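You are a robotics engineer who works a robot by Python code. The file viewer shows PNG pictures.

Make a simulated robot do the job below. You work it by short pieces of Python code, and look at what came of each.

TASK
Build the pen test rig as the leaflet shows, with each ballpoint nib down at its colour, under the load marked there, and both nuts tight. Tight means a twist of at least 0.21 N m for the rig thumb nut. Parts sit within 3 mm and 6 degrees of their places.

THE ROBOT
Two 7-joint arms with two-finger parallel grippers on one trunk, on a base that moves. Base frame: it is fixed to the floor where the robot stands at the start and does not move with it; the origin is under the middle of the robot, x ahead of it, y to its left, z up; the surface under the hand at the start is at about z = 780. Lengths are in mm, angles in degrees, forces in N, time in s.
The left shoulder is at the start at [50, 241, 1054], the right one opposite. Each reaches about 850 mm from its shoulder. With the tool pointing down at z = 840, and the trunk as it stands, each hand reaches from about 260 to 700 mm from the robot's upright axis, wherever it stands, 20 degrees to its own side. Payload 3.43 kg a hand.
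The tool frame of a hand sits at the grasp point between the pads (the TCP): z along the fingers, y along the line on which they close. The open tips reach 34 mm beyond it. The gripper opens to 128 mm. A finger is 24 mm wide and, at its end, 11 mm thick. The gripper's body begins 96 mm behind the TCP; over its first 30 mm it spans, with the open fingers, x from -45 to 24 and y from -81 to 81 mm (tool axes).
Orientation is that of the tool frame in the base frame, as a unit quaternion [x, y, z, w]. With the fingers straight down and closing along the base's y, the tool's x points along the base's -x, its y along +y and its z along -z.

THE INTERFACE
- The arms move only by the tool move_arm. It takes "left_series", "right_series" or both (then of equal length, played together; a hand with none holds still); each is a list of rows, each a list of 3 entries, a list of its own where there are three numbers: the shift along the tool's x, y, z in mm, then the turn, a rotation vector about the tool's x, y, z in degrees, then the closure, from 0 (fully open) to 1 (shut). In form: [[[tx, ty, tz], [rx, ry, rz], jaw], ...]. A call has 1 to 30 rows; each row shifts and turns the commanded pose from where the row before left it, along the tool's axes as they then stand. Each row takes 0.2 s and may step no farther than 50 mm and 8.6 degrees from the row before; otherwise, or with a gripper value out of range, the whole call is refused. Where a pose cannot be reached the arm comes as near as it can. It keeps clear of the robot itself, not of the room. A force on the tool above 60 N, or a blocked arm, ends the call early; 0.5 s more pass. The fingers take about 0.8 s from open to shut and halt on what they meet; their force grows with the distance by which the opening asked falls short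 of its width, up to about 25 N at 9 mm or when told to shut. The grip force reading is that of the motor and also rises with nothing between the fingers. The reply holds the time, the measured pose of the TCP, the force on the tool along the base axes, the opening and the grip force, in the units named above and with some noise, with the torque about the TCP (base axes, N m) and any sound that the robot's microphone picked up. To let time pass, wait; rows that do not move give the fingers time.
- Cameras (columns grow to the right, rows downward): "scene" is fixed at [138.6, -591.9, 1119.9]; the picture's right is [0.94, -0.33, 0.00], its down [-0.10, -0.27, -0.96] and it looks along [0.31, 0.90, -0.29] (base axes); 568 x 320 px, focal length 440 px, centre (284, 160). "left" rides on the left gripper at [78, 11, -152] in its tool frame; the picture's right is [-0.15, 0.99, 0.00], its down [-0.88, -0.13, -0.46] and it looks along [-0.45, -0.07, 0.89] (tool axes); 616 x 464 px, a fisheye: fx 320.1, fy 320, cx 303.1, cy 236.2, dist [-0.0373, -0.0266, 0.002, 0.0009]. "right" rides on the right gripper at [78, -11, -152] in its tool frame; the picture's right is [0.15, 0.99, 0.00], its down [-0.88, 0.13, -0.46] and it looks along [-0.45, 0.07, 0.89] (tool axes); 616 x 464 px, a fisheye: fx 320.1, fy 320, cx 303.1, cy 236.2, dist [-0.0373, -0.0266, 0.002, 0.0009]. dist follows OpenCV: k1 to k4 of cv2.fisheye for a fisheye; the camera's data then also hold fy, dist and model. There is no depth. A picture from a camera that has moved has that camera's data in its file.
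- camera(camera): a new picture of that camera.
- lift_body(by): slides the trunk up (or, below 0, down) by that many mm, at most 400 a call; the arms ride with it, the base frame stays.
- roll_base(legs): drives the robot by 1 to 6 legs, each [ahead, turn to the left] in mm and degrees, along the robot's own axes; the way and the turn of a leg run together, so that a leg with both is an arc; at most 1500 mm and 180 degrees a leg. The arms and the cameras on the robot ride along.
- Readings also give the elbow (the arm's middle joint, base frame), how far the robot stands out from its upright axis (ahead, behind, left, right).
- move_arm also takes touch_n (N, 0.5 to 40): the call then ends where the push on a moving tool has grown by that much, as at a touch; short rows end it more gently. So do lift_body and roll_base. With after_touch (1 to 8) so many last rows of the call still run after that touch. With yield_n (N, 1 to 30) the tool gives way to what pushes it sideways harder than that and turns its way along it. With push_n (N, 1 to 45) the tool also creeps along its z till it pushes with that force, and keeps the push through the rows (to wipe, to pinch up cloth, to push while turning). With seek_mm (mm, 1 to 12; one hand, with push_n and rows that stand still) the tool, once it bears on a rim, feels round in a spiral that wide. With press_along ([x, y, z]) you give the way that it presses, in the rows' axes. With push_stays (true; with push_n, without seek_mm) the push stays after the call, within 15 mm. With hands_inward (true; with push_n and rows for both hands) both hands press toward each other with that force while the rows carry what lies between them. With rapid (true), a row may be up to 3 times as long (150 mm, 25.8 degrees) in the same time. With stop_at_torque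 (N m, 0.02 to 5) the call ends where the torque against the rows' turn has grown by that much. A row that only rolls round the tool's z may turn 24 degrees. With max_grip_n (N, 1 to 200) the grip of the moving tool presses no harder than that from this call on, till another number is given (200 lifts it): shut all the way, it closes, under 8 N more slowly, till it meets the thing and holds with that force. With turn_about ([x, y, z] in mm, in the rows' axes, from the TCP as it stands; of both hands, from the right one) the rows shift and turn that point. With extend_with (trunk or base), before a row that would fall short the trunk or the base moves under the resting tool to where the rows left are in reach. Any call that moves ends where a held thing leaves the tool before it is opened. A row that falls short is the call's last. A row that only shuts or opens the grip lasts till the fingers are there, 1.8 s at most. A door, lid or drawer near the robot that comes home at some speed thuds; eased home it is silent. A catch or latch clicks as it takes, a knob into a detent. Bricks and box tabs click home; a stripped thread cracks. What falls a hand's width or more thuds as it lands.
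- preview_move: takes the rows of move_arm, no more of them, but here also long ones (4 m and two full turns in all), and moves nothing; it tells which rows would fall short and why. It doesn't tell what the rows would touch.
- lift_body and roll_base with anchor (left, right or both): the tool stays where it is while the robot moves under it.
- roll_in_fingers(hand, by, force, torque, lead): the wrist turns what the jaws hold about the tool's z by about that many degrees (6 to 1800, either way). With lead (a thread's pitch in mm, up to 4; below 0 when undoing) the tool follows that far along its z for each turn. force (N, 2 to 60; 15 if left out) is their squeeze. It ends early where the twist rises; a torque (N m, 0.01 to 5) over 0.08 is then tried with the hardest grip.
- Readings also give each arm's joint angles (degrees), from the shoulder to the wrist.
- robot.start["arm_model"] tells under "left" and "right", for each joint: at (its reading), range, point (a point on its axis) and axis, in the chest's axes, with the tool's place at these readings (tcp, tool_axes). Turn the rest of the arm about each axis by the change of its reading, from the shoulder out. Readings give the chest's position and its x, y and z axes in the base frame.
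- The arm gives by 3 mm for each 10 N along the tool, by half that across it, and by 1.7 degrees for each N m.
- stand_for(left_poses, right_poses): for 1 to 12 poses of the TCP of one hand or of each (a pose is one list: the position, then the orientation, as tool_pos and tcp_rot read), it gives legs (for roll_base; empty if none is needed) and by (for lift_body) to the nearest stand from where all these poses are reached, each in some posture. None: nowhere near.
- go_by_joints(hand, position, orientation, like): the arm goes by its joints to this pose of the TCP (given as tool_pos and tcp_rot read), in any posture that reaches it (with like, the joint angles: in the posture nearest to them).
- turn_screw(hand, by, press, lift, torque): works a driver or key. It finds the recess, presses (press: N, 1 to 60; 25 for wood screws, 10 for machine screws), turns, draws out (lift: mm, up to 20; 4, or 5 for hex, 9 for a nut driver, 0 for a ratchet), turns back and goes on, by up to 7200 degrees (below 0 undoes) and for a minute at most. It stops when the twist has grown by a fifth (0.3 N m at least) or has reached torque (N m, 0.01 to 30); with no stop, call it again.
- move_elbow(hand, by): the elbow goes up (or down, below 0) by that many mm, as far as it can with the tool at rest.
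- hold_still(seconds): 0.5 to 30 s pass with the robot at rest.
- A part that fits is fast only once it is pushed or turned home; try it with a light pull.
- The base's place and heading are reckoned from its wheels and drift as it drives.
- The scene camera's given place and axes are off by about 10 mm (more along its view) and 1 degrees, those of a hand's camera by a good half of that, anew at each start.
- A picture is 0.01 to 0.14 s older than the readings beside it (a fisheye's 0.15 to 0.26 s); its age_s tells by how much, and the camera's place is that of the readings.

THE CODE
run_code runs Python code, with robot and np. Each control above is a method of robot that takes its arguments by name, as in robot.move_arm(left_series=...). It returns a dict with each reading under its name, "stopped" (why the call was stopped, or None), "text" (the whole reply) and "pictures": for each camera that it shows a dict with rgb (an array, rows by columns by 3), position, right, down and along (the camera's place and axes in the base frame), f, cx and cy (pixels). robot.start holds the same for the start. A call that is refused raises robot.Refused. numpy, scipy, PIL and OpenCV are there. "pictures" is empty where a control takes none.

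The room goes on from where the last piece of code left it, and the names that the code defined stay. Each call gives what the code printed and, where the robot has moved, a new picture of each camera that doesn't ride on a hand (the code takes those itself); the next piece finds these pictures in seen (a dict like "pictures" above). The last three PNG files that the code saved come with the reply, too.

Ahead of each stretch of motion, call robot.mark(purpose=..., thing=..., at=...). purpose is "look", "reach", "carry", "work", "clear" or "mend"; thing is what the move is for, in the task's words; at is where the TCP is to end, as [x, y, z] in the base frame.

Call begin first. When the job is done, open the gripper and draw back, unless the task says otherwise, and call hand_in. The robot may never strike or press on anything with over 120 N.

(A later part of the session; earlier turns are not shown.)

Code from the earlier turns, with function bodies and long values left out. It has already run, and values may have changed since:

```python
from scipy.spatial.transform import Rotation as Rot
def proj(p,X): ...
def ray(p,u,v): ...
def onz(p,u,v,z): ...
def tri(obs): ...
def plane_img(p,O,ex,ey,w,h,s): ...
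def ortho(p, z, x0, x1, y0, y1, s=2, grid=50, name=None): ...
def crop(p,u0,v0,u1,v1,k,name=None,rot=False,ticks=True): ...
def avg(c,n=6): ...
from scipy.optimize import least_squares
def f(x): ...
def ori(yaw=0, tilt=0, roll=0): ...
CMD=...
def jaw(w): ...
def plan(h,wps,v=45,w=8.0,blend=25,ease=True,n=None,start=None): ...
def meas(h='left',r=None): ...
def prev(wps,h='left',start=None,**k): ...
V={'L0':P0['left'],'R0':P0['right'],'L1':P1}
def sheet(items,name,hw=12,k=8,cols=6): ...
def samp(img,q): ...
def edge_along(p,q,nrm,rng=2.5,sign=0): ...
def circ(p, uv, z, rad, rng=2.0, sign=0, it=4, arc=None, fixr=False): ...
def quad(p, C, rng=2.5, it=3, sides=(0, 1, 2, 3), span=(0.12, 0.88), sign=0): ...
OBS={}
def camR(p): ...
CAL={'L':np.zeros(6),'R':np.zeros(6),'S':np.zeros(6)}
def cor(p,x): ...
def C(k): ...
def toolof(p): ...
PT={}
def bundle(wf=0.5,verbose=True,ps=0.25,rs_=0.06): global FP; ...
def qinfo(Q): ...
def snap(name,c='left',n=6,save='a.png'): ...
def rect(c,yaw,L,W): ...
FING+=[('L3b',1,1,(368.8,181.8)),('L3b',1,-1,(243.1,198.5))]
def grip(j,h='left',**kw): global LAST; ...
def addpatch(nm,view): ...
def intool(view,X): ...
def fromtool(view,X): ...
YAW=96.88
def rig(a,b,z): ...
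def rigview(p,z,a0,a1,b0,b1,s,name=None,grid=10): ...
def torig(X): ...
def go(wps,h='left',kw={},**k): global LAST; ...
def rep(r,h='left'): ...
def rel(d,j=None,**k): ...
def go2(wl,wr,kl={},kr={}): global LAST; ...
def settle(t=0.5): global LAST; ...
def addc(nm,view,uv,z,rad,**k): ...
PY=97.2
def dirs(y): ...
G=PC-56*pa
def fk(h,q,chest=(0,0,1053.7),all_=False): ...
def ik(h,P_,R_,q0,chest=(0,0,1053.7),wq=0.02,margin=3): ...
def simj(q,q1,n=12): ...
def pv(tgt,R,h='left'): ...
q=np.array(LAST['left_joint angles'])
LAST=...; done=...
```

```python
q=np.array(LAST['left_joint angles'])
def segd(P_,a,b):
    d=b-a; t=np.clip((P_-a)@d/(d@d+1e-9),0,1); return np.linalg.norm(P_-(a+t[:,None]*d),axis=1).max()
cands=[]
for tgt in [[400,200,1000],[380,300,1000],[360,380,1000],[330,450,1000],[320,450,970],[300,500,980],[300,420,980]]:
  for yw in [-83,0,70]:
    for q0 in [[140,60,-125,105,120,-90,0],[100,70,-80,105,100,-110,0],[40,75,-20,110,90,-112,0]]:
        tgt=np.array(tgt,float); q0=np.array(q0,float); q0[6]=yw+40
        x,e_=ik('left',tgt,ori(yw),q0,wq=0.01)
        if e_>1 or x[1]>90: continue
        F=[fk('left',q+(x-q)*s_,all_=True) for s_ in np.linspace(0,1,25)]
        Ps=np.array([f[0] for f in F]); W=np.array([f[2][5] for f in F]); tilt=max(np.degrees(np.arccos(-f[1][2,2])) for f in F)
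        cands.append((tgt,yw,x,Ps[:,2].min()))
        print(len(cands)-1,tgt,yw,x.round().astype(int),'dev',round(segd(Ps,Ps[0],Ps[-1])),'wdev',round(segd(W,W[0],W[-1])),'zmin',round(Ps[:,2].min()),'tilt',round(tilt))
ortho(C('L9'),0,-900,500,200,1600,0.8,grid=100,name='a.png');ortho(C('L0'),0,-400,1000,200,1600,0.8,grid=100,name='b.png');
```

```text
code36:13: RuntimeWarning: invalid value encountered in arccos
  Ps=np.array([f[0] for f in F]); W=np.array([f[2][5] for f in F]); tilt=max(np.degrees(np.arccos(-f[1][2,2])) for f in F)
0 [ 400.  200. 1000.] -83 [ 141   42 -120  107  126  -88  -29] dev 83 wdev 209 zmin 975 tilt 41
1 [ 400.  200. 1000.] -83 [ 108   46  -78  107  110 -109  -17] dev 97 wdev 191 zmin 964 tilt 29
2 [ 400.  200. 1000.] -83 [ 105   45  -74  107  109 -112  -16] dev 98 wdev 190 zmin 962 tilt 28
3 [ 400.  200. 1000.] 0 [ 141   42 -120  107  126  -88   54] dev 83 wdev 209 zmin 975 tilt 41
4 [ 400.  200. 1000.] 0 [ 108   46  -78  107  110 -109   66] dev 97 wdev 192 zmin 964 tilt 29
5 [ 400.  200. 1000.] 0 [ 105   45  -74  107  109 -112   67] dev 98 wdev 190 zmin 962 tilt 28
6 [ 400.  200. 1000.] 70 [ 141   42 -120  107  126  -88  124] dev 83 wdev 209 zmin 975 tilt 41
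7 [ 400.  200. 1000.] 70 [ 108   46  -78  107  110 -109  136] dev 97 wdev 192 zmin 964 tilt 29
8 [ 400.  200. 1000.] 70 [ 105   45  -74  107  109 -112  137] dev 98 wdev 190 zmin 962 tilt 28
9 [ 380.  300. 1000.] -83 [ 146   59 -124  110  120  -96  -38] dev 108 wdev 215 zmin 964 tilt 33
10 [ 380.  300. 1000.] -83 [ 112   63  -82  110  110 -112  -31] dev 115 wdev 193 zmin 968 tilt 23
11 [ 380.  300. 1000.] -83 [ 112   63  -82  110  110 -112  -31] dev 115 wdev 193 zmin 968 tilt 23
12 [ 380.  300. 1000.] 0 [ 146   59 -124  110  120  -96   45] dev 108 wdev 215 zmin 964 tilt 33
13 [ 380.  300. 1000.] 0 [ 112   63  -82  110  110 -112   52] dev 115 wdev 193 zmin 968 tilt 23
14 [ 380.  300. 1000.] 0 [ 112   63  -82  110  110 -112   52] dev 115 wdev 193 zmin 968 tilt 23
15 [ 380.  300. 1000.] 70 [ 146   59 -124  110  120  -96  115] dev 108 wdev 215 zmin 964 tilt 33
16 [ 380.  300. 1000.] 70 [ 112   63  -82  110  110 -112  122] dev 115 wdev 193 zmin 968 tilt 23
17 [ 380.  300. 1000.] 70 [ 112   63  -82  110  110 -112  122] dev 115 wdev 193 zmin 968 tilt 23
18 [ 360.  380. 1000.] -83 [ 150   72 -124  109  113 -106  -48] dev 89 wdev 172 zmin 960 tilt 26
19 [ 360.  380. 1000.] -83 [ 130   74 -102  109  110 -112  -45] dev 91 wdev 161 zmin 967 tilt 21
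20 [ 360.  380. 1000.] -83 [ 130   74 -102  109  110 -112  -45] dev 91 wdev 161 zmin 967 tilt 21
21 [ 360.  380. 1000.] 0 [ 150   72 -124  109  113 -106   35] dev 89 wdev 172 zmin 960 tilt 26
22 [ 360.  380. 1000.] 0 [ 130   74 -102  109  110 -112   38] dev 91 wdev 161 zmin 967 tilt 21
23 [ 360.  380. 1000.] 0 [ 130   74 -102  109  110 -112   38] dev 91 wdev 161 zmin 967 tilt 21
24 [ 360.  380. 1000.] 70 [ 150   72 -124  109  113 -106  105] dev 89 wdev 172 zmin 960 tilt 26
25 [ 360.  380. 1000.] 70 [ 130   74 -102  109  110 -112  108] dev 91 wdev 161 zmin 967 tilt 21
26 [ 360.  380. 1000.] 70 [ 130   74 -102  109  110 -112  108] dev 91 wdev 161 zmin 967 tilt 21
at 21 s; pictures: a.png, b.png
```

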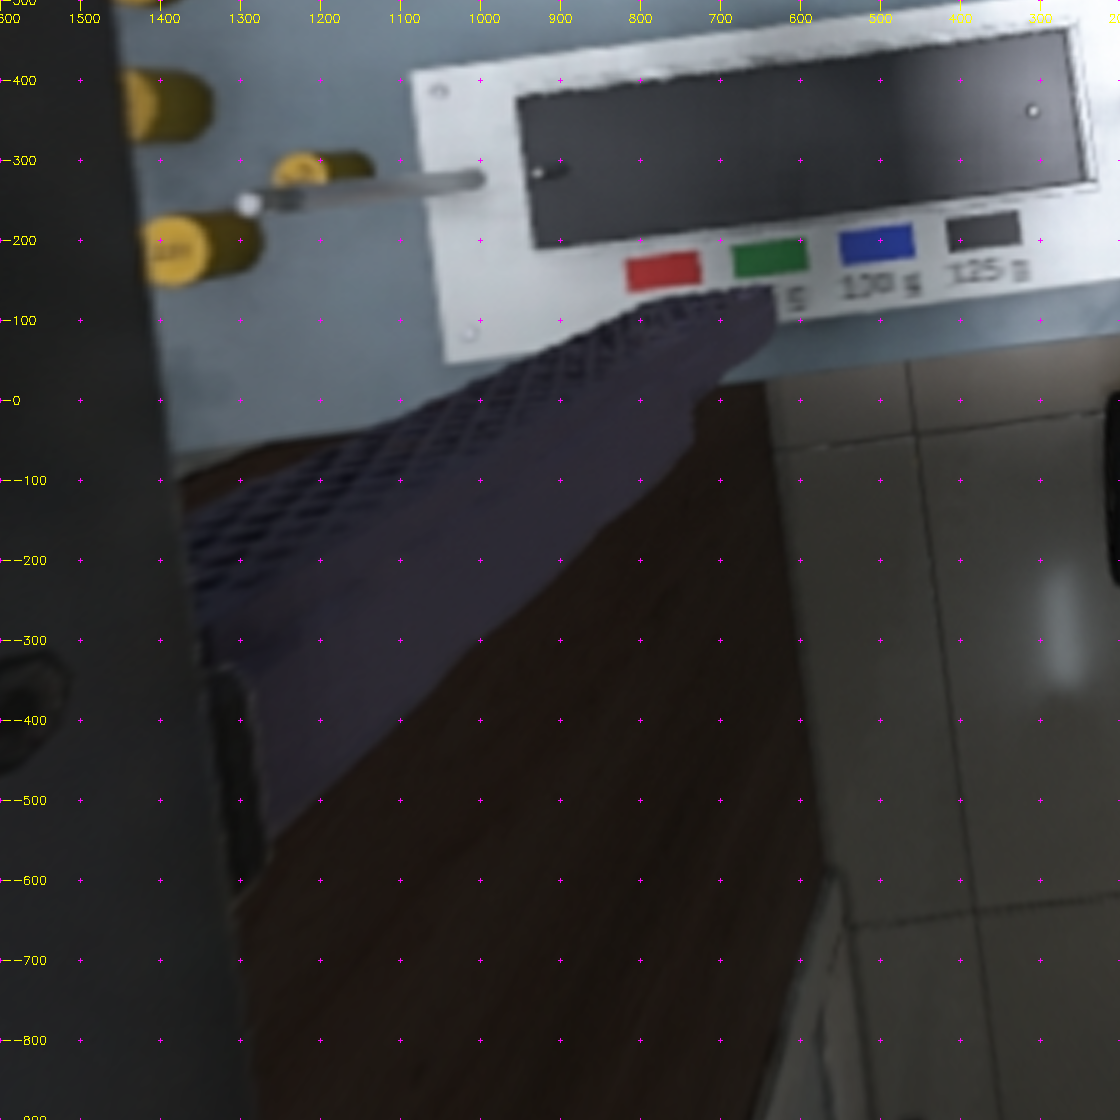

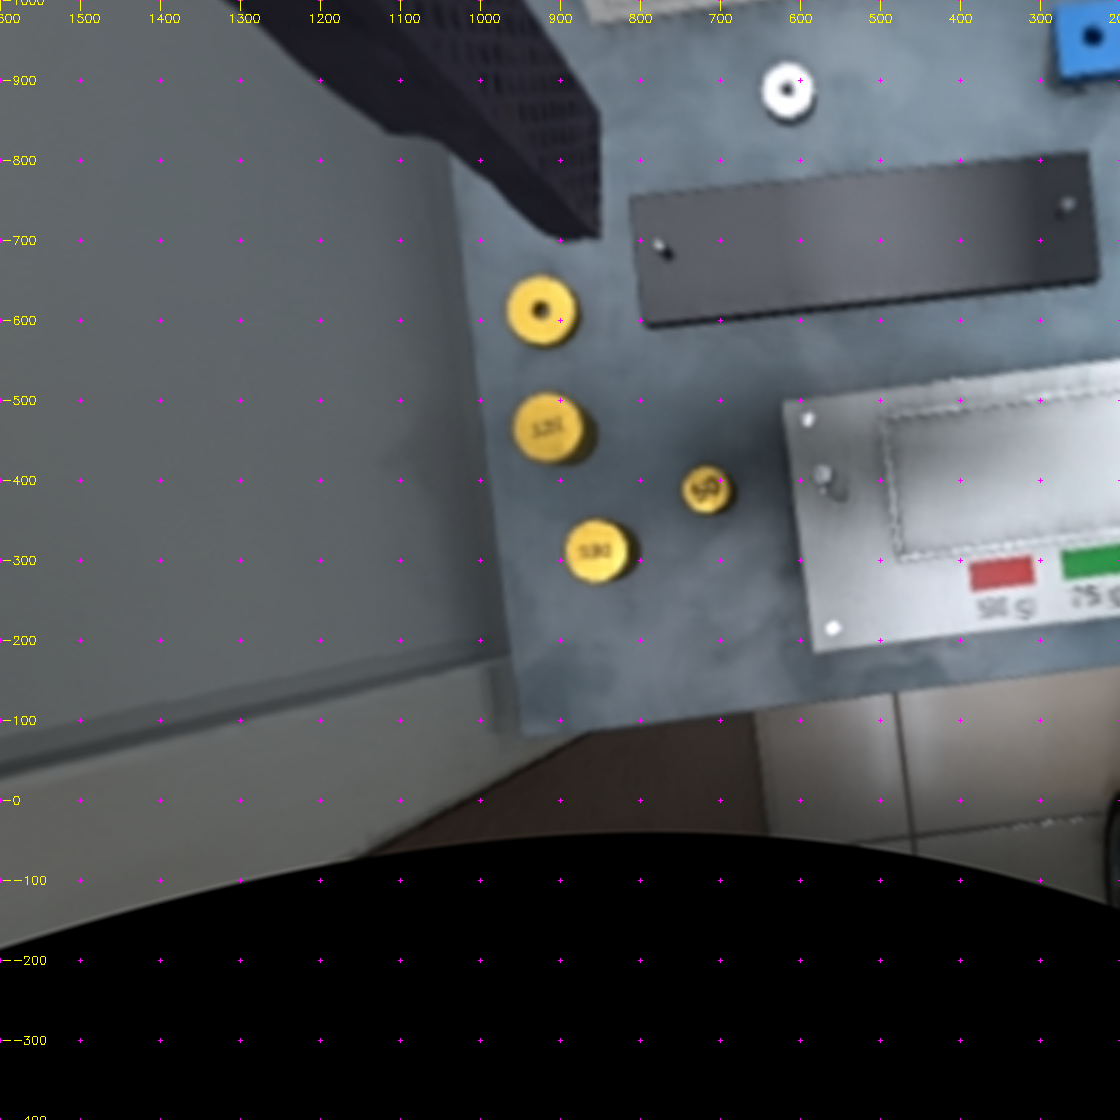

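```python
robot.mark(purpose="reach",thing="paper strip",at=list(G+[0,0,816]))
LAST=robot.roll_base(legs=[[0,-18]])
print(LAST['text'])
for h in ['left','right']:
    p_,R_=meas(h); CMD[h][0]=p_; CMD[h][1]=R_
p=snap('L11')
```

```text
time: 23.0
left_tool_pos: [448.8, 200.3, 1046.5]
left_tcp_rot: [-0.44, 0.898, -0.001, 0.002]
left_wrist_force: [-0.1, 0.2, 0.6]
left_wrist_torque: [-0.03, 0.0, 0.03]
left_grip_width: 69.5
left_gripper_force: 0.0
left_joint angles: [-7.2, 133.0, 25.7, 106.1, 134.7, -90.2, 99.2]
left_elbow: [234.3, 410.4, 1265.5]
right_tool_pos: [316.6, -385.6, 1089.0]
right_tcp_rot: [0.157, 0.988, 0.0, -0.001]
right_wrist_force: [-0.8, -0.5, -0.3]
right_wrist_torque: [-0.01, 0.01, -0.02]
right_grip_width: 128.2
right_gripper_force: 0.0
right_joint angles: [137.5, 46.4, -106.2, 89.7, -57.5, 108.9, -135.8]
right_elbow: [58.0, -490.2, 1217.9]
trunk travel left (down, up): [-225.0, 177.0]
robot x, y, heading: [-2.8, -2.9, -17.7]
stands out: [469.0, 280.0, 537.0, 521.0]
chest position: [-1.2, 0.4, 1053.5]
chest axes: [[0.9514, -0.3081, 0.0], [0.3081, 0.9514, -0.0004], [0.0002, 0.0003, 1.0]]
at 23 s; pictures: scene, a.png
```

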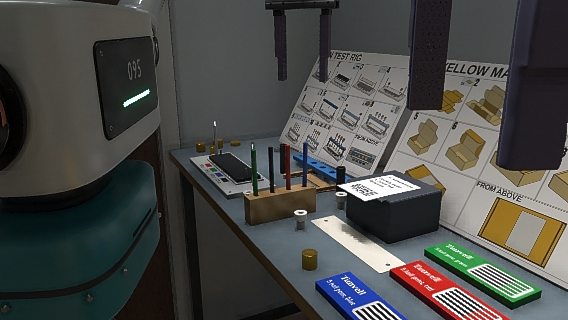

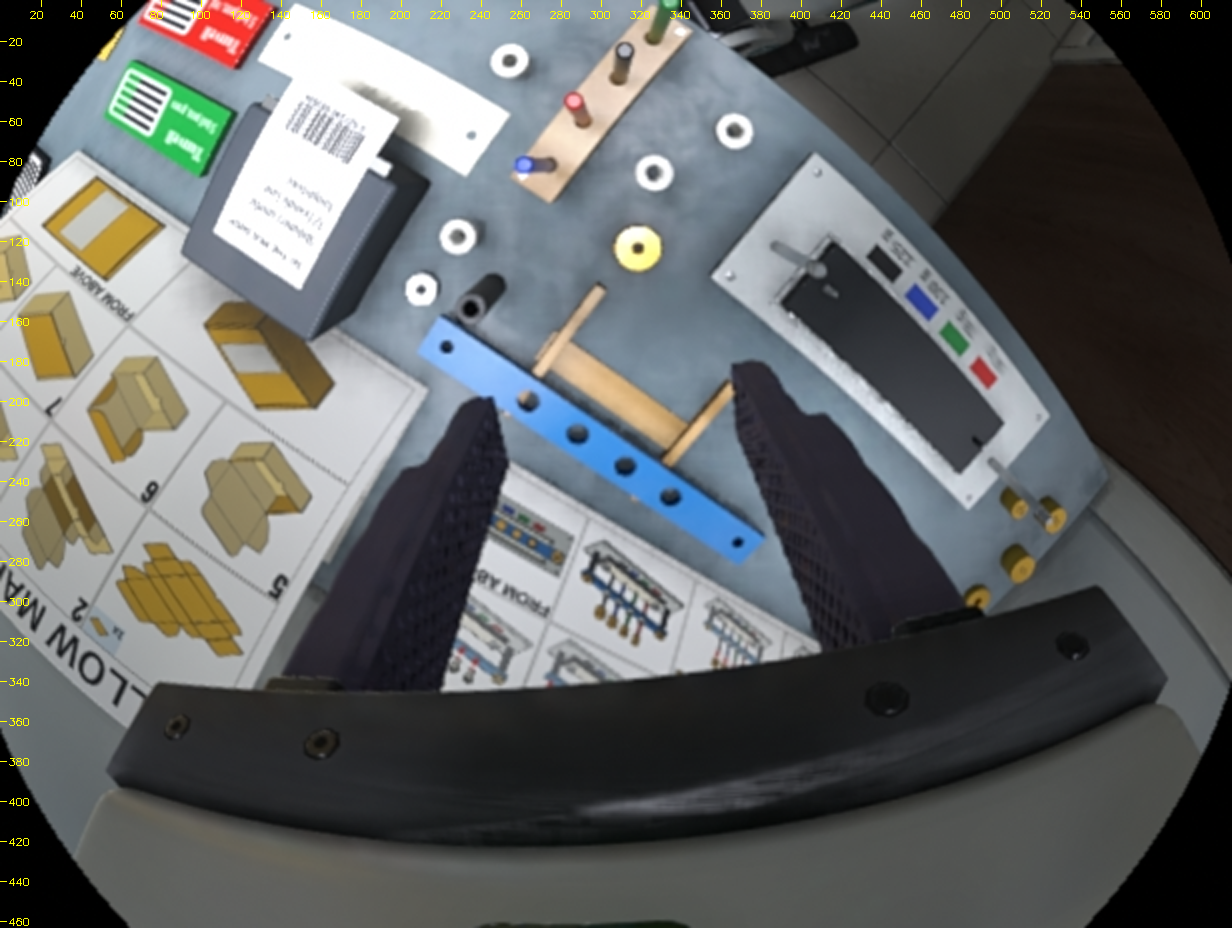

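```python
_fk=fk
def setchest():
    global CHP,CHR
    CHP=np.array(LAST['chest position']); CHR=np.array(LAST['chest axes']).T
    if CHR[1,0]>0: CHR=CHR.T
setchest()
def fk(h,q,chest=None,all_=False):
    P_,Rt,pts,axs=_fk(h,q,np.zeros(3),True)
    return (CHR@P_+CHP,CHR@Rt,pts@CHR.T+CHP,axs@CHR.T) if all_ else (CHR@P_+CHP,CHR@Rt)
q=np.array(LAST['left_joint angles']); print(fk('left',q)[0])
done=False
for tgt,yw,q0 in [(G+[0,0,990],PY-180,[132,20,-115,85,130,-88,-5]),(G+[-10,30,1010],PY-180,[136,24,-115,90,130,-88,-5]),([440,20,1020],PY-180,[140,32,-118,98,130,-88,-10])]:
    tgt=np.array(tgt,float); x,e_=ik('left',tgt,ori(yw),np.array(q0,float),wq=0.01)
    Ps=np.array([fk('left',q+(x-q)*s_)[0] for s_ in np.linspace(0,1,30)]); print(tgt,x.round(),round(e_,2),Ps.min(0).round(),Ps.max(0).round())
    if Ps[:,2].min()<955 or e_>1 or Ps[:,0].max()>560: continue
    try:
        LAST=robot.go_by_joints(hand='left',position=[float(a) for a in tgt],orientation=[float(a) for a in ori(yw).as_quat()],like=[float(a) for a in x])
        CMD['left'][0]=tgt; CMD['left'][1]=ori(yw); rep(LAST); done=True; break
    except robot.Refused as ex: print(ex)
if done: settle(); p=snap('L12'); print(toolof(V['L12'])[0])
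```

```text
[ 447.24232274  200.6507022  1047.16959427]
[458.61866108 -77.45842327 990.        ] [ 130.   17. -114.   84.  129.  -85.   -7.] 0.0 [442. -79. 965.] [ 494.  275. 1049.]
it found no way there; nothing moved
[ 448.61866108  -47.45842327 1010.        ] [ 134.   22. -114.   89.  130.  -87.   -7.] 0.0 [434. -50. 978.] [ 483.  274. 1050.]
it found no way there; nothing moved
[ 440.   20. 1020.] [ 140.   33. -118.   99.  130.  -88.   -9.] 0.0 [425.  10. 986.] [ 463.  275. 1050.]
it found no way there; nothing moved
at 23 s; pictures: scene
```

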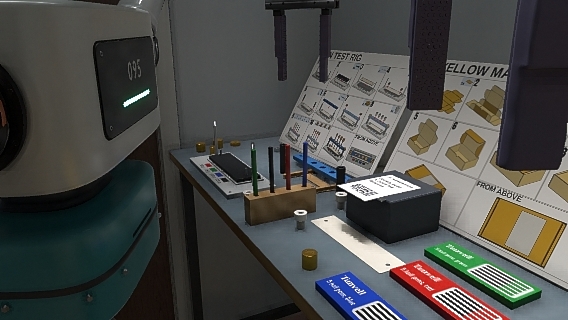

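```python
done=False
tries=[]
for tr,yw,q0 in [([400,200,1000],-65,[108,46,-78,107,110,-109,0]),([400,200,1000],-65,[141,42,-120,107,126,-88,-11]),([400,200,1000],70,[108,46,-78,107,110,-109,136]),([380,300,1000],0,[112,63,-82,110,110,-112,52]),([380,300,1000],70,[130,60,-105,110,115,-104,120]),([360,380,1000],70,[130,74,-102,109,110,-112,108]),([360,380,1000],0,[150,72,-124,109,113,-106,35]),([400,380,990],70,[140,72,-120,104,113,-100,105])]:
    tgt=CHR@(np.array(tr,float)-[0,0,1053.5])+CHP; yw-=17.9
    x,e_=ik('left',tgt,ori(yw),np.array(q0,float),wq=0.01)
    Ps=np.array([fk('left',q+(x-q)*s_)[0] for s_ in np.linspace(0,1,30)]); print(tgt.round(),yw,x.round(),round(e_,2),Ps.min(0).round(),Ps.max(0).round())
    if Ps[:,2].min()<950 or e_>1 or Ps[:,0].max()>560: continue
    try:
        LAST=robot.go_by_joints(hand='left',position=[float(a) for a in tgt],orientation=[float(a) for a in ori(yw).as_quat()],like=[float(a) for a in x])
        CMD['left'][0]=tgt; CMD['left'][1]=ori(yw); rep(LAST); done=True; break
    except robot.Refused as ex: print(ex)
if done: settle(); p=snap('L12'); print(toolof(V['L12'])[0])
```

```text
[ 441.   67. 1000.] -82.9 [ 108.   46.  -78.  107.  110. -109.    1.] 0.0 [441.  67. 963.] [ 451.  290. 1049.]
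t 27.4 pos [ 441.    68.1 1000.1] d [0.  0.7 0.2] dR [0.08 0.09 0.03] F [-0.8, -0.4, -0.2] T [0.03, 0.02, 0.0] w 69.5 g 0.1 J [107.6, 45.6, -77.7, 107.0, 110.1, -109.5, 1.4] el [394.4, 342.3, 1128.8]
[ 441.50775626   68.12941024 1000.13284886]
at 28 s; pictures: scene, a.png
```

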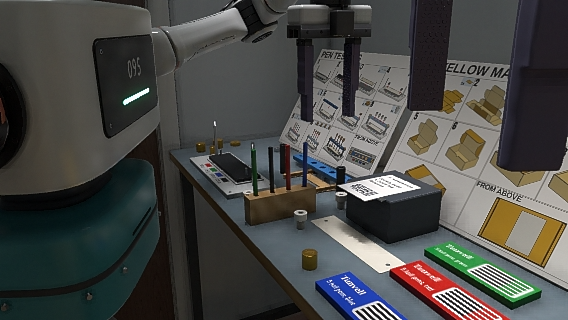

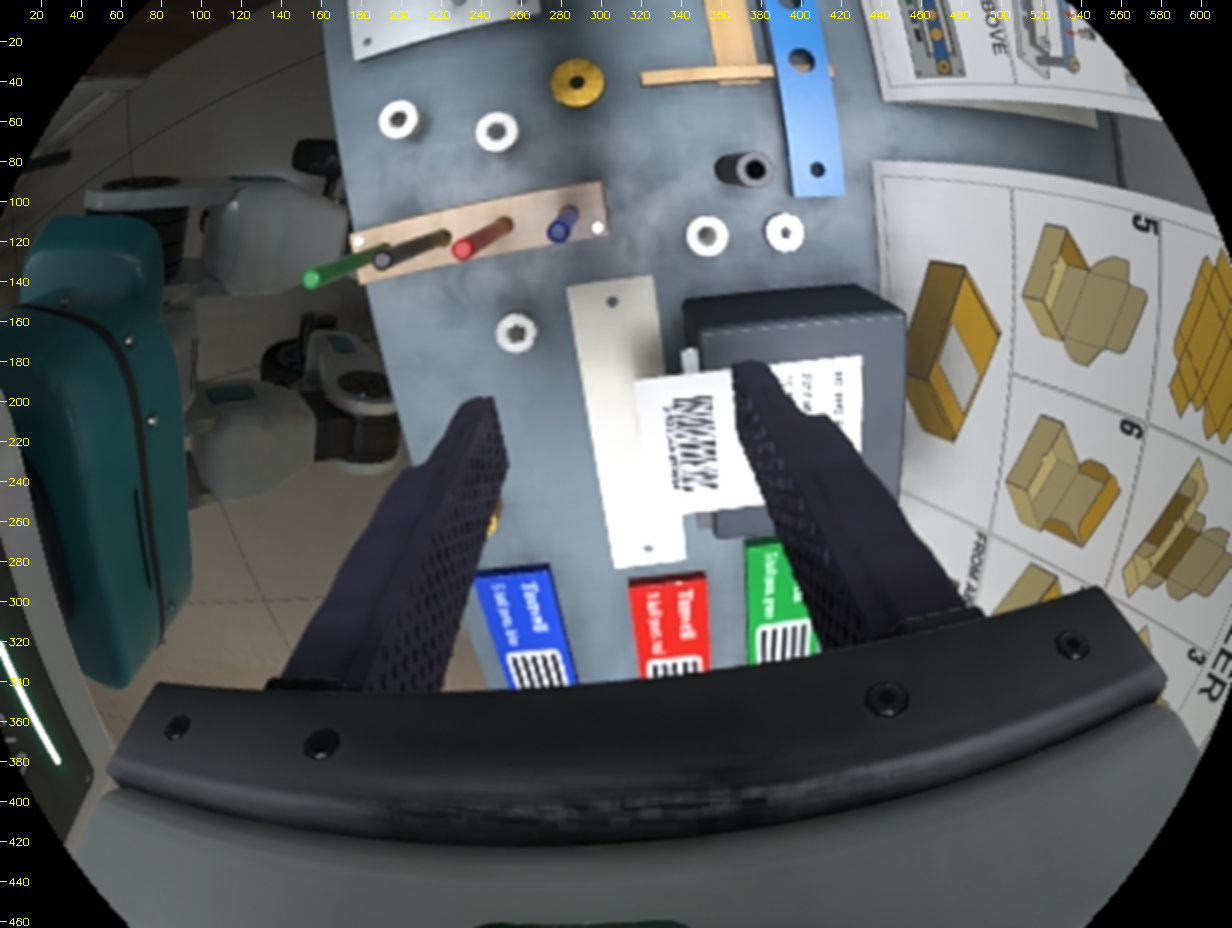

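```python
OLD=set(V)-{'L11','L12'}
GT=np.zeros(3)
def xf(p,g):
    Rz=Rot.from_euler('z',g[2],degrees=True).as_matrix(); q=dict(p); c0=np.array([380,250,0])
    q['position']=Rz@(p['position']-c0)+c0+[g[0],g[1],0]
    for k in ['right','down','along']: q[k]=Rz@p[k]
    return q
DV={}
def C(k,loc=False):
    p=cor(V[k],CAL[k[0]]+(DV.get(k,0) if loc else 0)); return xf(p,GT) if (k in OLD or k[0]=='S') else p
from scipy.sparse import lil_matrix
def bundle(wf=0.5,verbose=False,ps=0.7,rs_=0.15):
    global FP,GT
    names=[n_ for n_ in OBS if len(OBS[n_])>=2]
    allv=sorted({v for n_ in names for v in OBS[n_]}); views=[v for v in allv if v[0]!='S']
    X0=np.array([tri([(C(v,True),*q) for v,q in OBS[n_].items()])[0] for n_ in names])
    idx={v:[i for i,n_ in enumerate(names) if v in OBS[n_]] for v in allv}; Q={v:np.array([OBS[names[i]][v] for i in idx[v]]) for v in allv}
    nv=len(views); FT={v:toolof(V[v]) for v,*_ in FING}
    def unpack(x): return {'L':x[:6],'R':x[6:12],'S':x[12:18]},x[18:21],x[21:24],x[24:24+6*nv].reshape(-1,6),x[24+6*nv:].reshape(-1,3)
    def f(x,det=False):
        cal,fp,g,dv,X=unpack(x); r=[];D={}
        for v in allv:
            c_=cor(V[v],cal[v[0]]+(dv[views.index(v)] if v in views else 0))
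            if v in OLD or v[0]=='S': c_=xf(c_,g)
            e_=proj(c_,X[idx[v]])-Q[v]; r.append(e_.ravel()/0.3)
            if det:
                for i,ee in zip(idx[v],e_): D[names[i],v]=ee
        cs={v:cor(V[v],cal['L']) for v in FT}
        for v,sx,sy,q in FING:
            t,R=FT[v]; e_=proj(cs[v],t+R.apply([sx*(12+fp[0]),sy*(V[v]['w']/2+fp[1]),34+fp[2]]))-q; r.append(e_/wf)
        for c_,sp,sr in [('L',5,.6),('R',5,.6),('S',10,1)]: r+=[cal[c_][:3]/sp,cal[c_][3:]/sr]
        r+=[fp/[1,1,.7],g/[5,5,1],(dv/([ps]*3+[rs_]*3)).ravel()]
        return D if det else np.concatenate(r)
    s_=least_squares(f,np.r_[CAL['L'],CAL['R'],CAL['S'],0,0,0,GT,np.concatenate([DV.get(v,np.zeros(6)) for v in views]),X0.ravel()],loss='soft_l1',f_scale=2,max_nfev=12)
    cal,FP,GT,dv,X=unpack(s_.x); CAL.update(cal); D=f(s_.x,True); DV.update(dict(zip(views,dv)))
    print({k:v.round(2).tolist() for k,v in CAL.items()},'fp',FP.round(2),'GT',GT.round(2))
    for n_,Xi in zip(names,X): PT[n_]=Xi
    print({n_:PT[n_].round(1).tolist() for n_ in names})
    print('bad',{k:v.round(1).tolist() for k,v in D.items() if np.abs(v).max()>0.6})
    if verbose: print({v:d.round(2).tolist() for v,d in zip(views,dv)})
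for v,L in [('L12',[('bu1',(199.5,58.5),4.5),('bu2',(248,65),4.5),('bu3',(353.5,117),4.5),('bu4',(258,166),4.5),('nut2',(288,40.5),4),('sp2',(377,83.5),4.5),('bh6',(408.5,84.5),4.5),('ph1',(305.5,150),3),('ph2',(323.5,274),2.8),('ring2',(392.5,116),3)]),
            ('L11',[('bu1',(367,64.5),4.5),('bu2',(326.5,85.5),4.5),('bu3',(228.5,117.5),4.5),('bu4',(254.5,30),4.5),('nut2',(318.5,123.5),4),('sp2',(234.5,154),4.5),('bh6',(223,173),4.5),('bh1',(368.5,270.5),4.3),('ph1',(235.5,66.5),3),('ph2',(143.5,18),2.8),('ring2',(210.5,144.5),3)]),
            ('L10',[('bu1',(273.5,25.5),4.5),('bu2',(228.5,38.5),4.5),('bu3',(141,54),4.5),('nut2',(214.5,74.3),4),('bh6',(122,102.5),4.3),('ring1',(287,293.5),3),('nut1',(367.5,315.5),4)]),
            ('R0',[('ring2',(321.3,256.6),3)])]:
    for nm,uv,rad in L: addc(nm,v,np.array(uv)-.25,PT[nm][2] if nm in PT else 792,rad,sign=1)
for v in ['L10','L11']:
    for nm in ['green','blue','black']+(['red'] if v=='L11' else []):
        try:
            Q=quad(C(v),rect(PT[nm],YAW,28,13.2),rng=3.5,it=4,sign=1); OBS[nm][v]=proj(C(v),Q.mean(0)); print(nm,v,qinfo(Q))
        except Exception: print('fail',nm,v)
for nm,uv in [('pg',(155.2,138.3)),('pk',(191,129.3)),('pr',(231,123.6)),('pb',(279.3,114.8))]: addc(nm,'L12',uv,913,4)
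bundle(verbose=True)
sheet([(nm+' '+v,V[v],q) for nm in OBS for v,q in OBS[nm].items() if v in ('L10','L11','L12')],'a.png',cols=8,k=7)
```

```text
bu1 L12 [198.68  59.29] r 4.57 e 0.18 [328.6 180.  810.4]
bu2 L12 [247.76  65.27] r 4.87 e 0.12 [381.9 166.3 810.3]
bu3 L12 [353.17 117.59] r 5.11 e 0.18 [489.9 106.6 809. ]
bu4 L12 [257.77 166.58] r 4.97 e 0.29 [387.2  53.8 808.9]
nut2 L12 [288.1   40.78] r 3.96 e 0.11 [422.9 194.1 789.9]
sp2 L12 [377.25  84.42] r 4.68 e 0.08 [506.5 143.6 849.2]
bh6 L12 [408.29  84.41] r 4.24 e 0.09 [552.2 147.2 801.4]
ph1 L12 [305.66 150.53] r 3.11 e 0.17 [439.4  64.5 780.8]
ph2 L12 [323.75 273.85] r 2.47 e 0.21 [ 461.6 -105.4  779.8]
ring2 L12 [392.52 116.01] r 2.88 e 0.24 [537.3 108.8 792. ]
bu1 L11 [366.92  64.91] r 4.89 e 0.23 [326.6 179.1 810.4]
bu2 L11 [326.49  85.85] r 4.65 e 0.3 [380.1 165.  810.3]
bu3 L11 [228.35 117.97] r 4.83 e 0.16 [488.3 105.8 809. ]
bu4 L11 [254.31  29.9 ] r 4.34 e 0.08 [385.4  53.2 808.9]
nut2 L11 [318.58 123.75] r 3.57 e 0.12 [421.2 193.2 789.9]
sp2 L11 [234.85 154.09] r 4.64 e 0.18 [504.9 142.9 849.2]
bh6 L11 [222.92 173.03] r 4.21 e 0.11 [550.2 146.3 801.4]
bh1 L11 [368.42 270.89] r 3.8 e 0.15 [517.7 392.9 802.7]
ph1 L11 [235.28  67.25] r 2.85 e 0.15 [438.2  63.3 780.8]
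ph2 L11 [143.18  17.9 ] r 2.53 e 0.1 [ 460.7 -106.6  779.8]
ring2 L11 [210.15 144.36] r 2.74 e 0.24 [535.1 107.9 792. ]
bu1 L10 [273.24  25.47] r 4.41 e 0.16 [328.6 177.8 810.4]
bu2 L10 [228.07  38.75] r 4.39 e 0.14 [382.2 163.8 810.3]
bu3 L10 [139.32  53.94] r 4.23 e 0.21 [489.8 103.7 809. ]
nut2 L10 [214.26  74.33] r 4.0 e 0.13 [423.5 191.  789.9]
bh6 L10 [122.07 103.17] r 4.0 e 0.12 [551.9 143.8 801.4]
ring1 L10 [287.03 293.5 ] r 2.6 e 0.16 [502.7 520.4 792.7]
nut1 L10 [367.52 315.76] r 3.61 e 0.18 [408.7 628.1 790.4]
ring2 R0 [320.99 256.86] r 2.42 e 0.12 [538.1 106.1 792. ]
green L10 (array([299.5 , 389.19, 793.22]), array([12.5, 27.2, 12.5, 27.3]), np.float64(97.49))
blue L10 (array([304.43, 349.6 , 793.21]), array([12.3, 27.3, 12.6, 27.7]), np.float64(96.79))
black L10 (array([309.34, 309.97, 792.95]), array([12.4, 27.5, 12.3, 27. ]), np.float64(96.95))
green L11 (array([296.46, 390.26, 793.22]), array([12.5, 27.5, 12.3, 27.3]), np.float64(97.52))
blue L11 (array([301.53, 350.7 , 793.21]), array([12.5, 27.2, 12.3, 27.9]), np.float64(97.13))
black L11 (array([306.57, 311.22, 792.95]), array([12. , 27.1, 12.3, 26.9]), np.float64(96.92))
red L11 (array([291.37, 429.71, 793.3 ]), array([12.2, 27. , 12.1, 27.1]), np.float64(97.4))
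pg L12 [155.1  139.61] r 3.43 e 0.18 [321.3 108.7 913. ]
pk L12 [190.49 130.75] r 3.46 e 0.34 [353.2 112.2 913. ]
pr L12 [229.87 124.37] r 3.59 e 0.33 [384.9 114.3 913. ]
pb L12 [278.7  115.47] r 4.17 e 0.15 [421.3 118.8 913. ]
{'L': [-0.72, 2.15, 9.49, 0.06, -0.53, -0.35], 'R': [0.22, 0.3, 9.45, 0.4, 0.13, -0.43], 'S': [-4.6, 3.52, 0.08, -0.32, 0.17, 0.71]} fp [-0.48  1.06 -0.76] GT [-2.11  1.61  0.26]
{'ring1': [500.9, 524.6, 792.1], 'nut1': [405.9, 631.5, 790.3], 'bh1': [519.3, 395.0, 801.9], 'bh6': [551.2, 147.3, 801.1], 'w125': [353.1, 623.3, 804.1], 'sc1': [268.7, 503.9, 792.6], 'stud1': [326.5, 501.3, 886.3], 'red': [292.5, 431.5, 792.8], 'green': [297.5, 391.9, 792.7], 'blue': [302.6, 352.2, 792.7], 'pin1': [428.9, 576.7, 805.3], 'pin2': [446.6, 406.0, 805.4], 'pc1': [455.2, 593.3, 790.0], 'black': [307.7, 312.5, 792.7], 'sp1': [455.6, 344.3, 850.1], 'sp2': [505.6, 143.7, 849.0], 'sc2': [393.1, 247.9, 792.7], 'stud2': [358.5, 253.2, 886.2], 'nut2': [422.2, 194.2, 790.4], 'ph2': [460.9, -104.2, 780.9], 'ph1': [438.8, 64.9, 781.5], 'w75': [352.8, -67.5, 802.5], 'bu4': [386.3, 54.4, 809.3], 'bu3': [489.0, 106.9, 809.2], 'bu1': [327.7, 180.3, 810.2], 'bu2': [381.1, 166.3, 810.1], 'lab1': [448.1, 41.8, 854.9], 'lab2': [458.7, -34.3, 853.6], 'pr2': [494.7, -49.9, 852.0], 'pg': [321.3, 109.0, 913.7], 'pk': [353.0, 112.6, 913.2], 'pr': [384.9, 114.5, 913.9], 'pb': [420.7, 118.9, 913.2], 'ring2': [536.4, 108.8, 791.2]}
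bad {('lab1', 'S2'): [0.9, -0.1]}
{'L0': [-0.07, 0.08, 0.32, -0.04, -0.03, -0.03], 'L1': [-0.6, -0.22, -0.74, 0.26, -0.02, -0.06], 'L10': [0.04, 0.5, -0.16, -0.1, -0.01, -0.03], 'L11': [0.06, 0.16, -0.09, -0.15, 0.01, 0.04], 'L12': [-0.26, -0.13, 0.07, 0.05, -0.07, -0.06], 'L2': [-0.04, -0.34, -0.4, 0.06, 0.07, 0.06], 'L3b': [-0.1, 0.1, 0.42, -0.01, -0.04, 0.02], 'L4': [-0.52, -0.03, 0.26, -0.03, -0.05, -0.12], 'L5': [-0.05, -0.2, 0.57, 0.0, -0.06, 0.05], 'L9': [0.48, 0.95, -0.59, -0.12, -0.01, -0.01], 'R0': [-0.17, -0.25, 0.82, -0.05, 0.01, -0.02], 'R2': [0.17, 0.26, -0.64, 0.07, -0.0, -0.0]}
at 28 s; pictures: a.png
```

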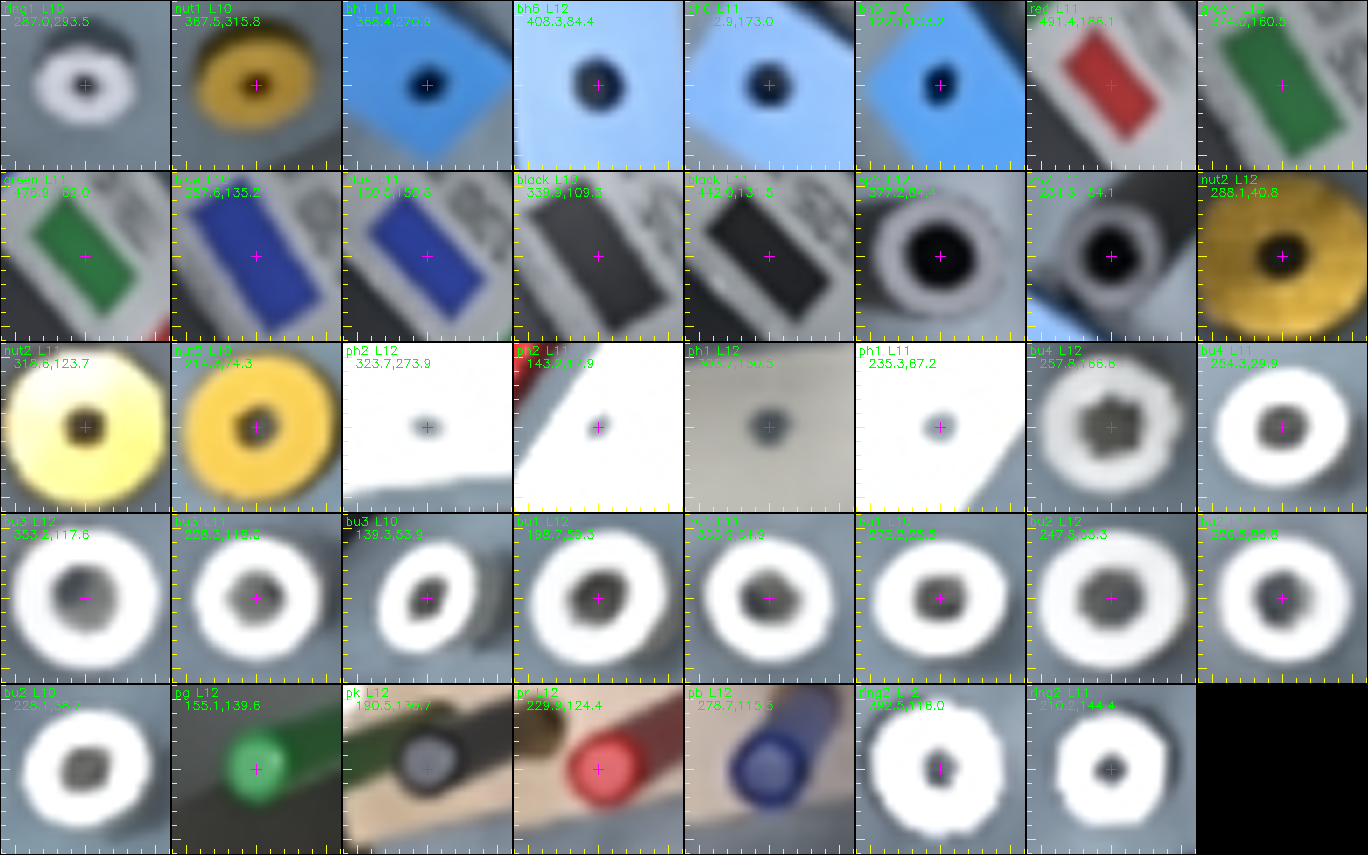

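```python
RC=np.array([342.3,377.3,0]); YAW=97.22; A,B=dirs(YAW); TZ=781.0; BZ=792.7
PC=np.r_[(PT['ph1'][:2]+PT['ph2'][:2])/2,0]; d=PT['ph1']-PT['ph2']; PY=np.degrees(np.arctan2(d[1],d[0])); pa,pb=dirs(PY)
G=PC-55*pa; print(G,PY)
wp=[(G+[0,0,940],ori(PY-180),jaw(62)),(G+[0,0,835],ori(PY-180))]
prev(wp)
r=go(wp,v=38,blend=40)
settle(); p=snap('L13'); print(toolof(V['L13'])[0])
```

```text
[456.95323002 -74.17621738   0.        ] 97.43082020390936
8 every row is in reach
t 30.3 pos [454.8 -74.9 835.3] d [-2.2 -0.7  0.3] dR [ 0.01 -0.16 -0.05] F [0.4, 0.1, 0.4] T [0.01, -0.03, 0.02] w 61.4 g 0.0 J [95.2, 23.7, -93.9, 95.3, 94.4, -87.8, 6.5] el [430.5, 230.6, 1084.3]
[457.85377161 -73.24398409 833.96358082]
at 31 s; pictures: scene, a.png
```

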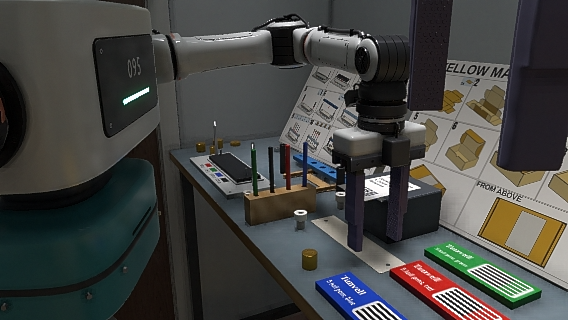

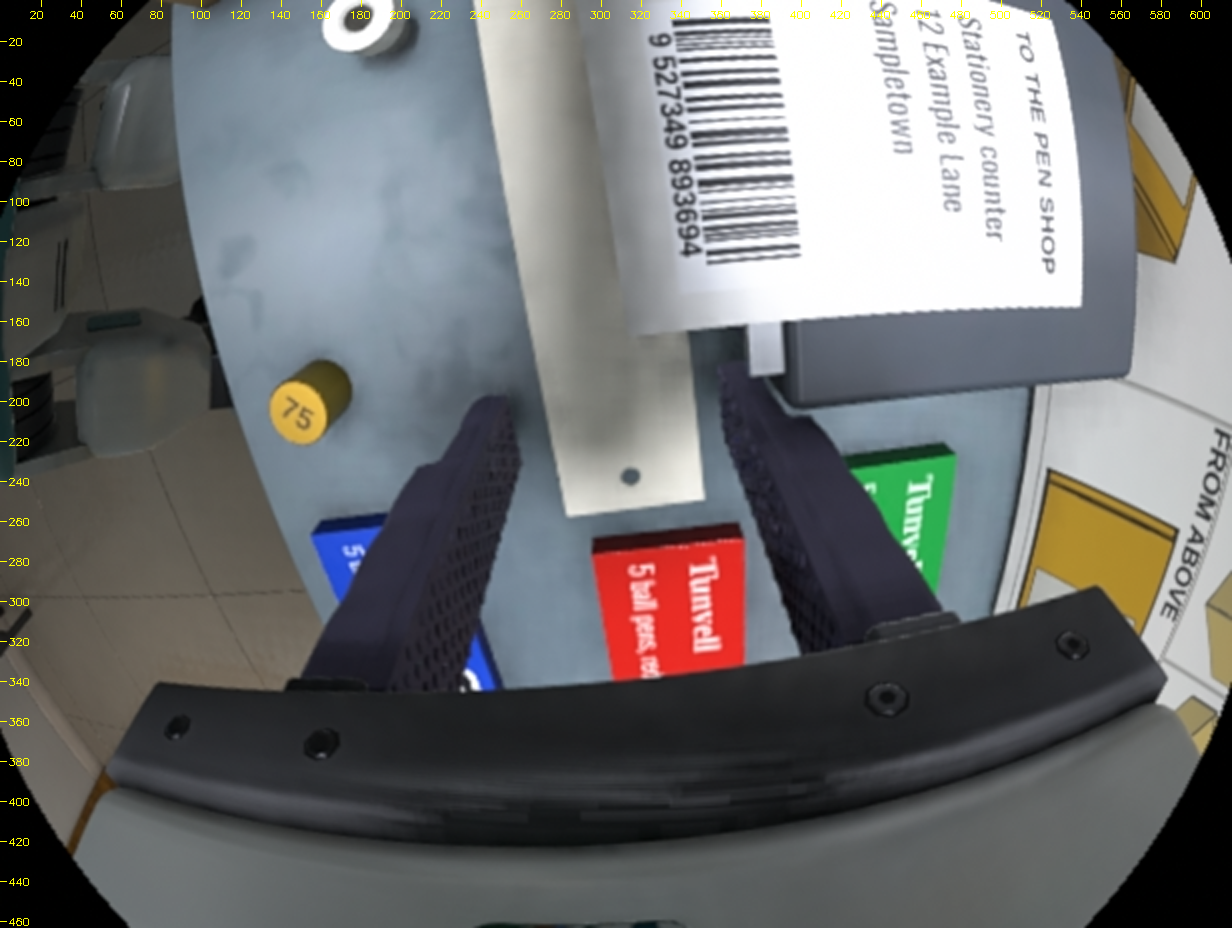

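```python
p=C('L13')
addc('ph2','L13',(314.8,237.3),TZ,3,sign=1); addc('w75','L13',(148.8,205),802.5,11)
print(PT['ph2'],PT['w75'])
Q=quad(p,rect(PC+[0,0,TZ],PY,196,50),rng=4,sides=(0,1,3),span=[(.1,.9),(.03,.7),(0,1),(.72,.97)],sign=-1); print(qinfo(Q),Q.round(1))
print(intool('L13',Q).round(1), intool('L13',onz(p,*OBS['ph2']['L13'],TZ)))
t,R=toolof(V['L13']); print(np.degrees((R*ori(PY-180).inv()).as_rotvec()))
snap('S3','scene',save=None)
crop(p,230,150,410,280,7,'a.png');crop(V['S3'],320,200,420,285,12,'b.png');
```

```text
ph2 L13 [314.87 237.94] r 3.29 e 0.1 [ 462.6 -104.1  781. ]
w75 L13 [148.3  206.24] r 10.87 e 0.14 [354.3 -68.2 802.5]
[ 460.8627123  -104.15131243  780.9434363 ] [352.82088474 -67.50242842 802.49509906]
(array([451.67, -19.59, 781.  ]), array([ 49.6, 196.3,  49.6, 196.4]), np.float64(97.4)) [[ 488.9 -113.8  781. ]
 [ 439.7 -120.1  781. ]
 [ 414.4   74.6  781. ]
 [ 463.6   81.   781. ]]
[[-44.2  25.2  53.1]
 [-44.2 -24.4  52.8]
 [152.2 -24.4  52.8]
 [152.2  25.2  53.2]] [-31.26028216   0.34459954  52.96037884]
[ 0.06036224 -0.37020582 -0.03200813]
at 31 s; pictures: a.png, b.png
```

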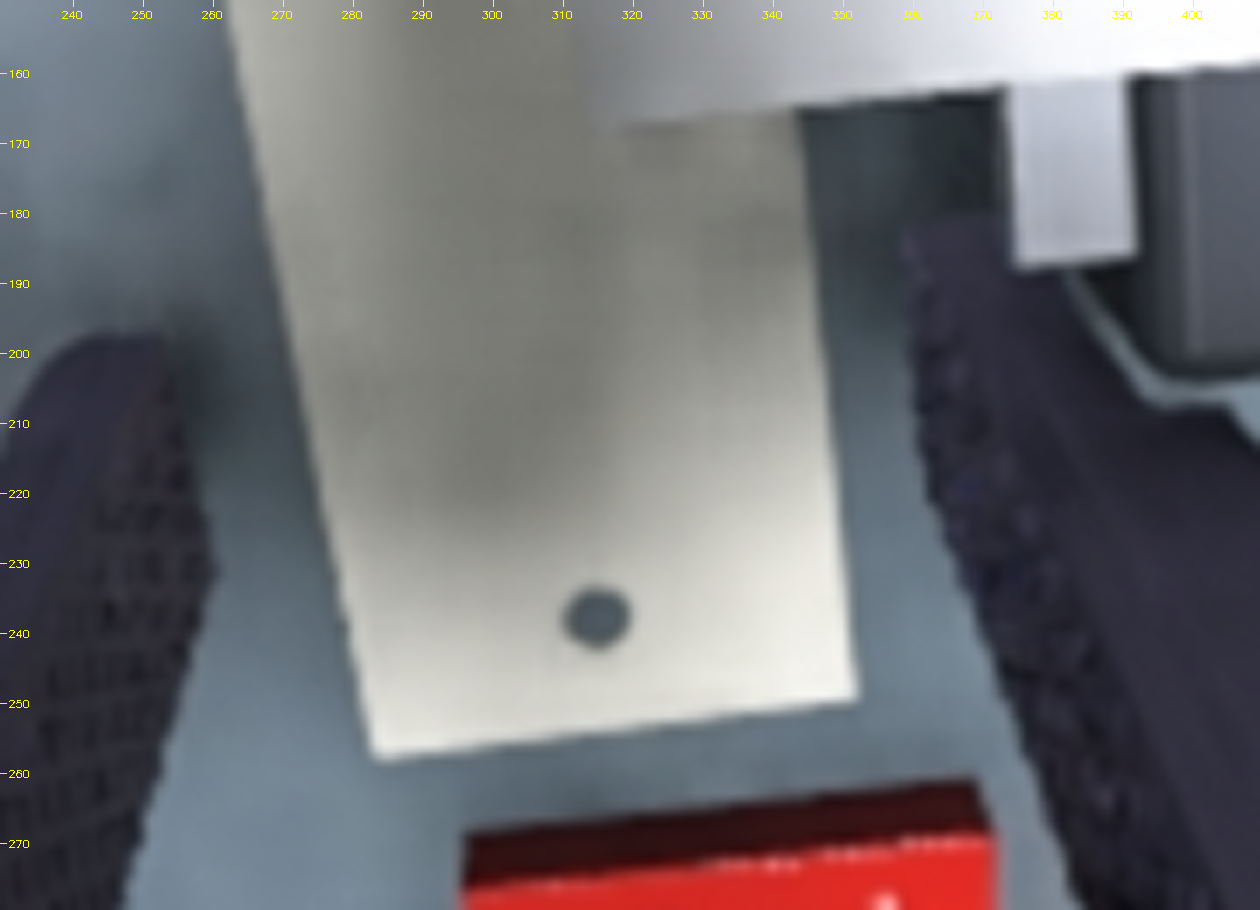

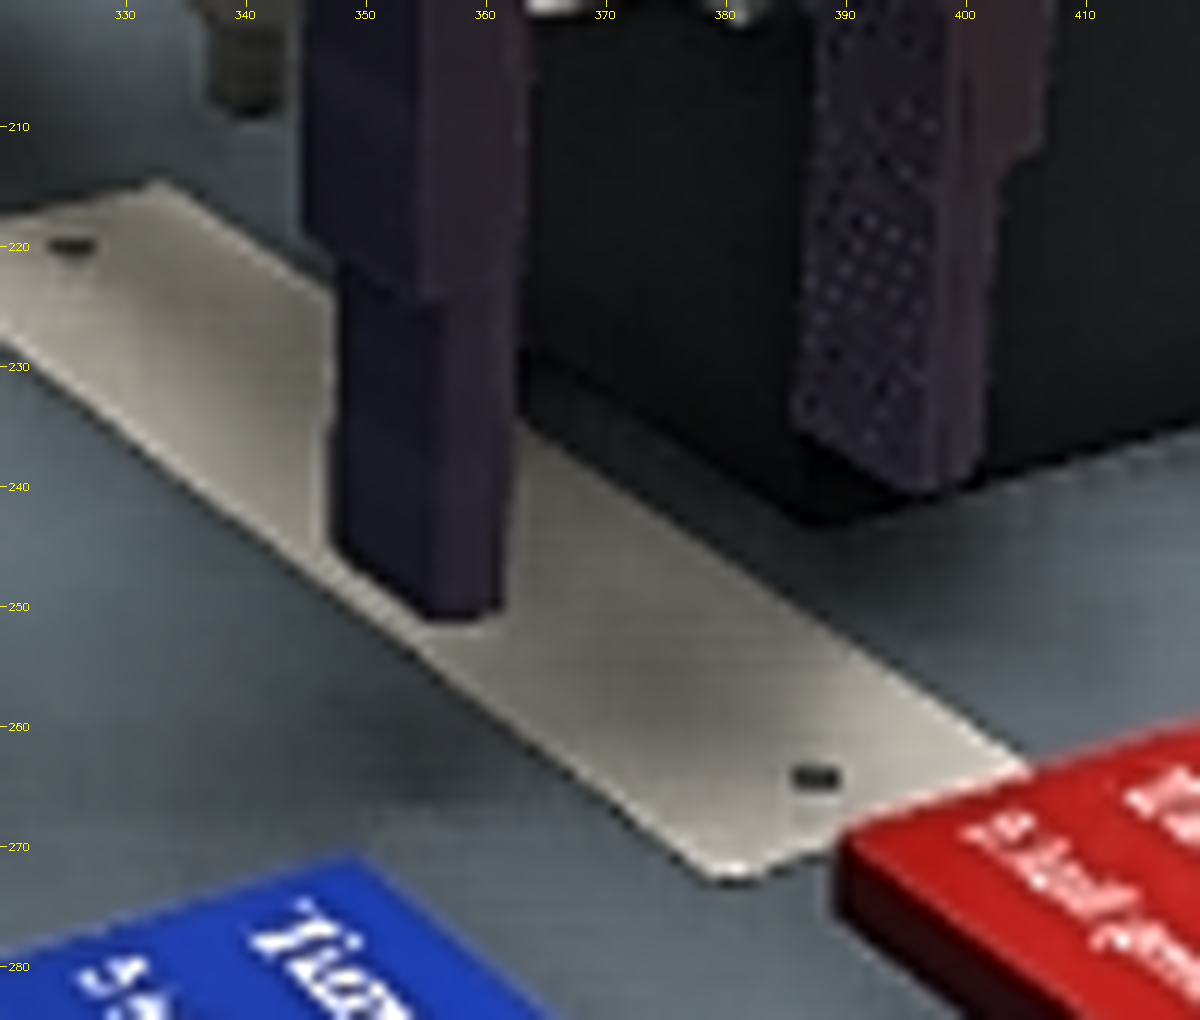

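```python
c=CMD['left'][0].copy(); Rg=Rot.from_euler('y',0.25,degrees=True)*ori(PY-180)
r=go([([c[0],c[1],820],Rg,jaw(58)),([c[0],c[1],810],Rg)],v=4,blend=0,ease=False,kw=dict(touch_n=4))
zt=LAST['left_tool_pos'][2]
if r['stopped'] and zt<820:
    robot.mark(purpose="work",thing="paper strip",at=list(CMD['left'][0]))
    rows=[[[0,0,0],[0,0,0],jaw(58)]]*3+[[[0,0,0],[0,0,0],jaw(w)] for w in [54,50,47,44,44,44,44]]
    LAST=robot.move_arm(left_series=rows,push_n=8); CMD['left'][2]=jaw(44); rep(LAST)
p=snap('L14'); print(toolof(V['L14'])[0]); snap('S4','scene',save=None)
crop(V['S4'],320,200,420,285,12,'b.png');
```

```text
t 32.9 pos [457.5 -74.2 814.4] d [ 0.5 -0.   0. ] dR [ 0.15 -0.08 -0.05] F [-0.6, 0.6, 0.5] T [0.0, -0.02, -0.01] w 58.6 g 0.0 J [92.9, 23.3, -94.8, 94.4, 92.7, -86.4, 6.2] el [432.2, 224.4, 1067.4]
  | stopped in row 7 (left hand): the force on the tool changed by as much as was asked; the commanded pose now lies on the row's line, as far along as the tool got
t 35.3 pos [457.4 -74.5 814.2] d [ 0.4 -0.3 -0.2] dR [-0.08 -0.34 -0.21] F [-1.3, -1.2, 7.5] T [0.07, 0.0, 0.05] w 49.2 g 13.7 J [92.8, 23.5, -94.7, 94.7, 92.3, -86.1, 6.3] el [432.9, 225.6, 1067.3]
[457.19048694 -73.57912966 814.53475734]
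at 35 s; pictures: scene, a.png, b.png
```

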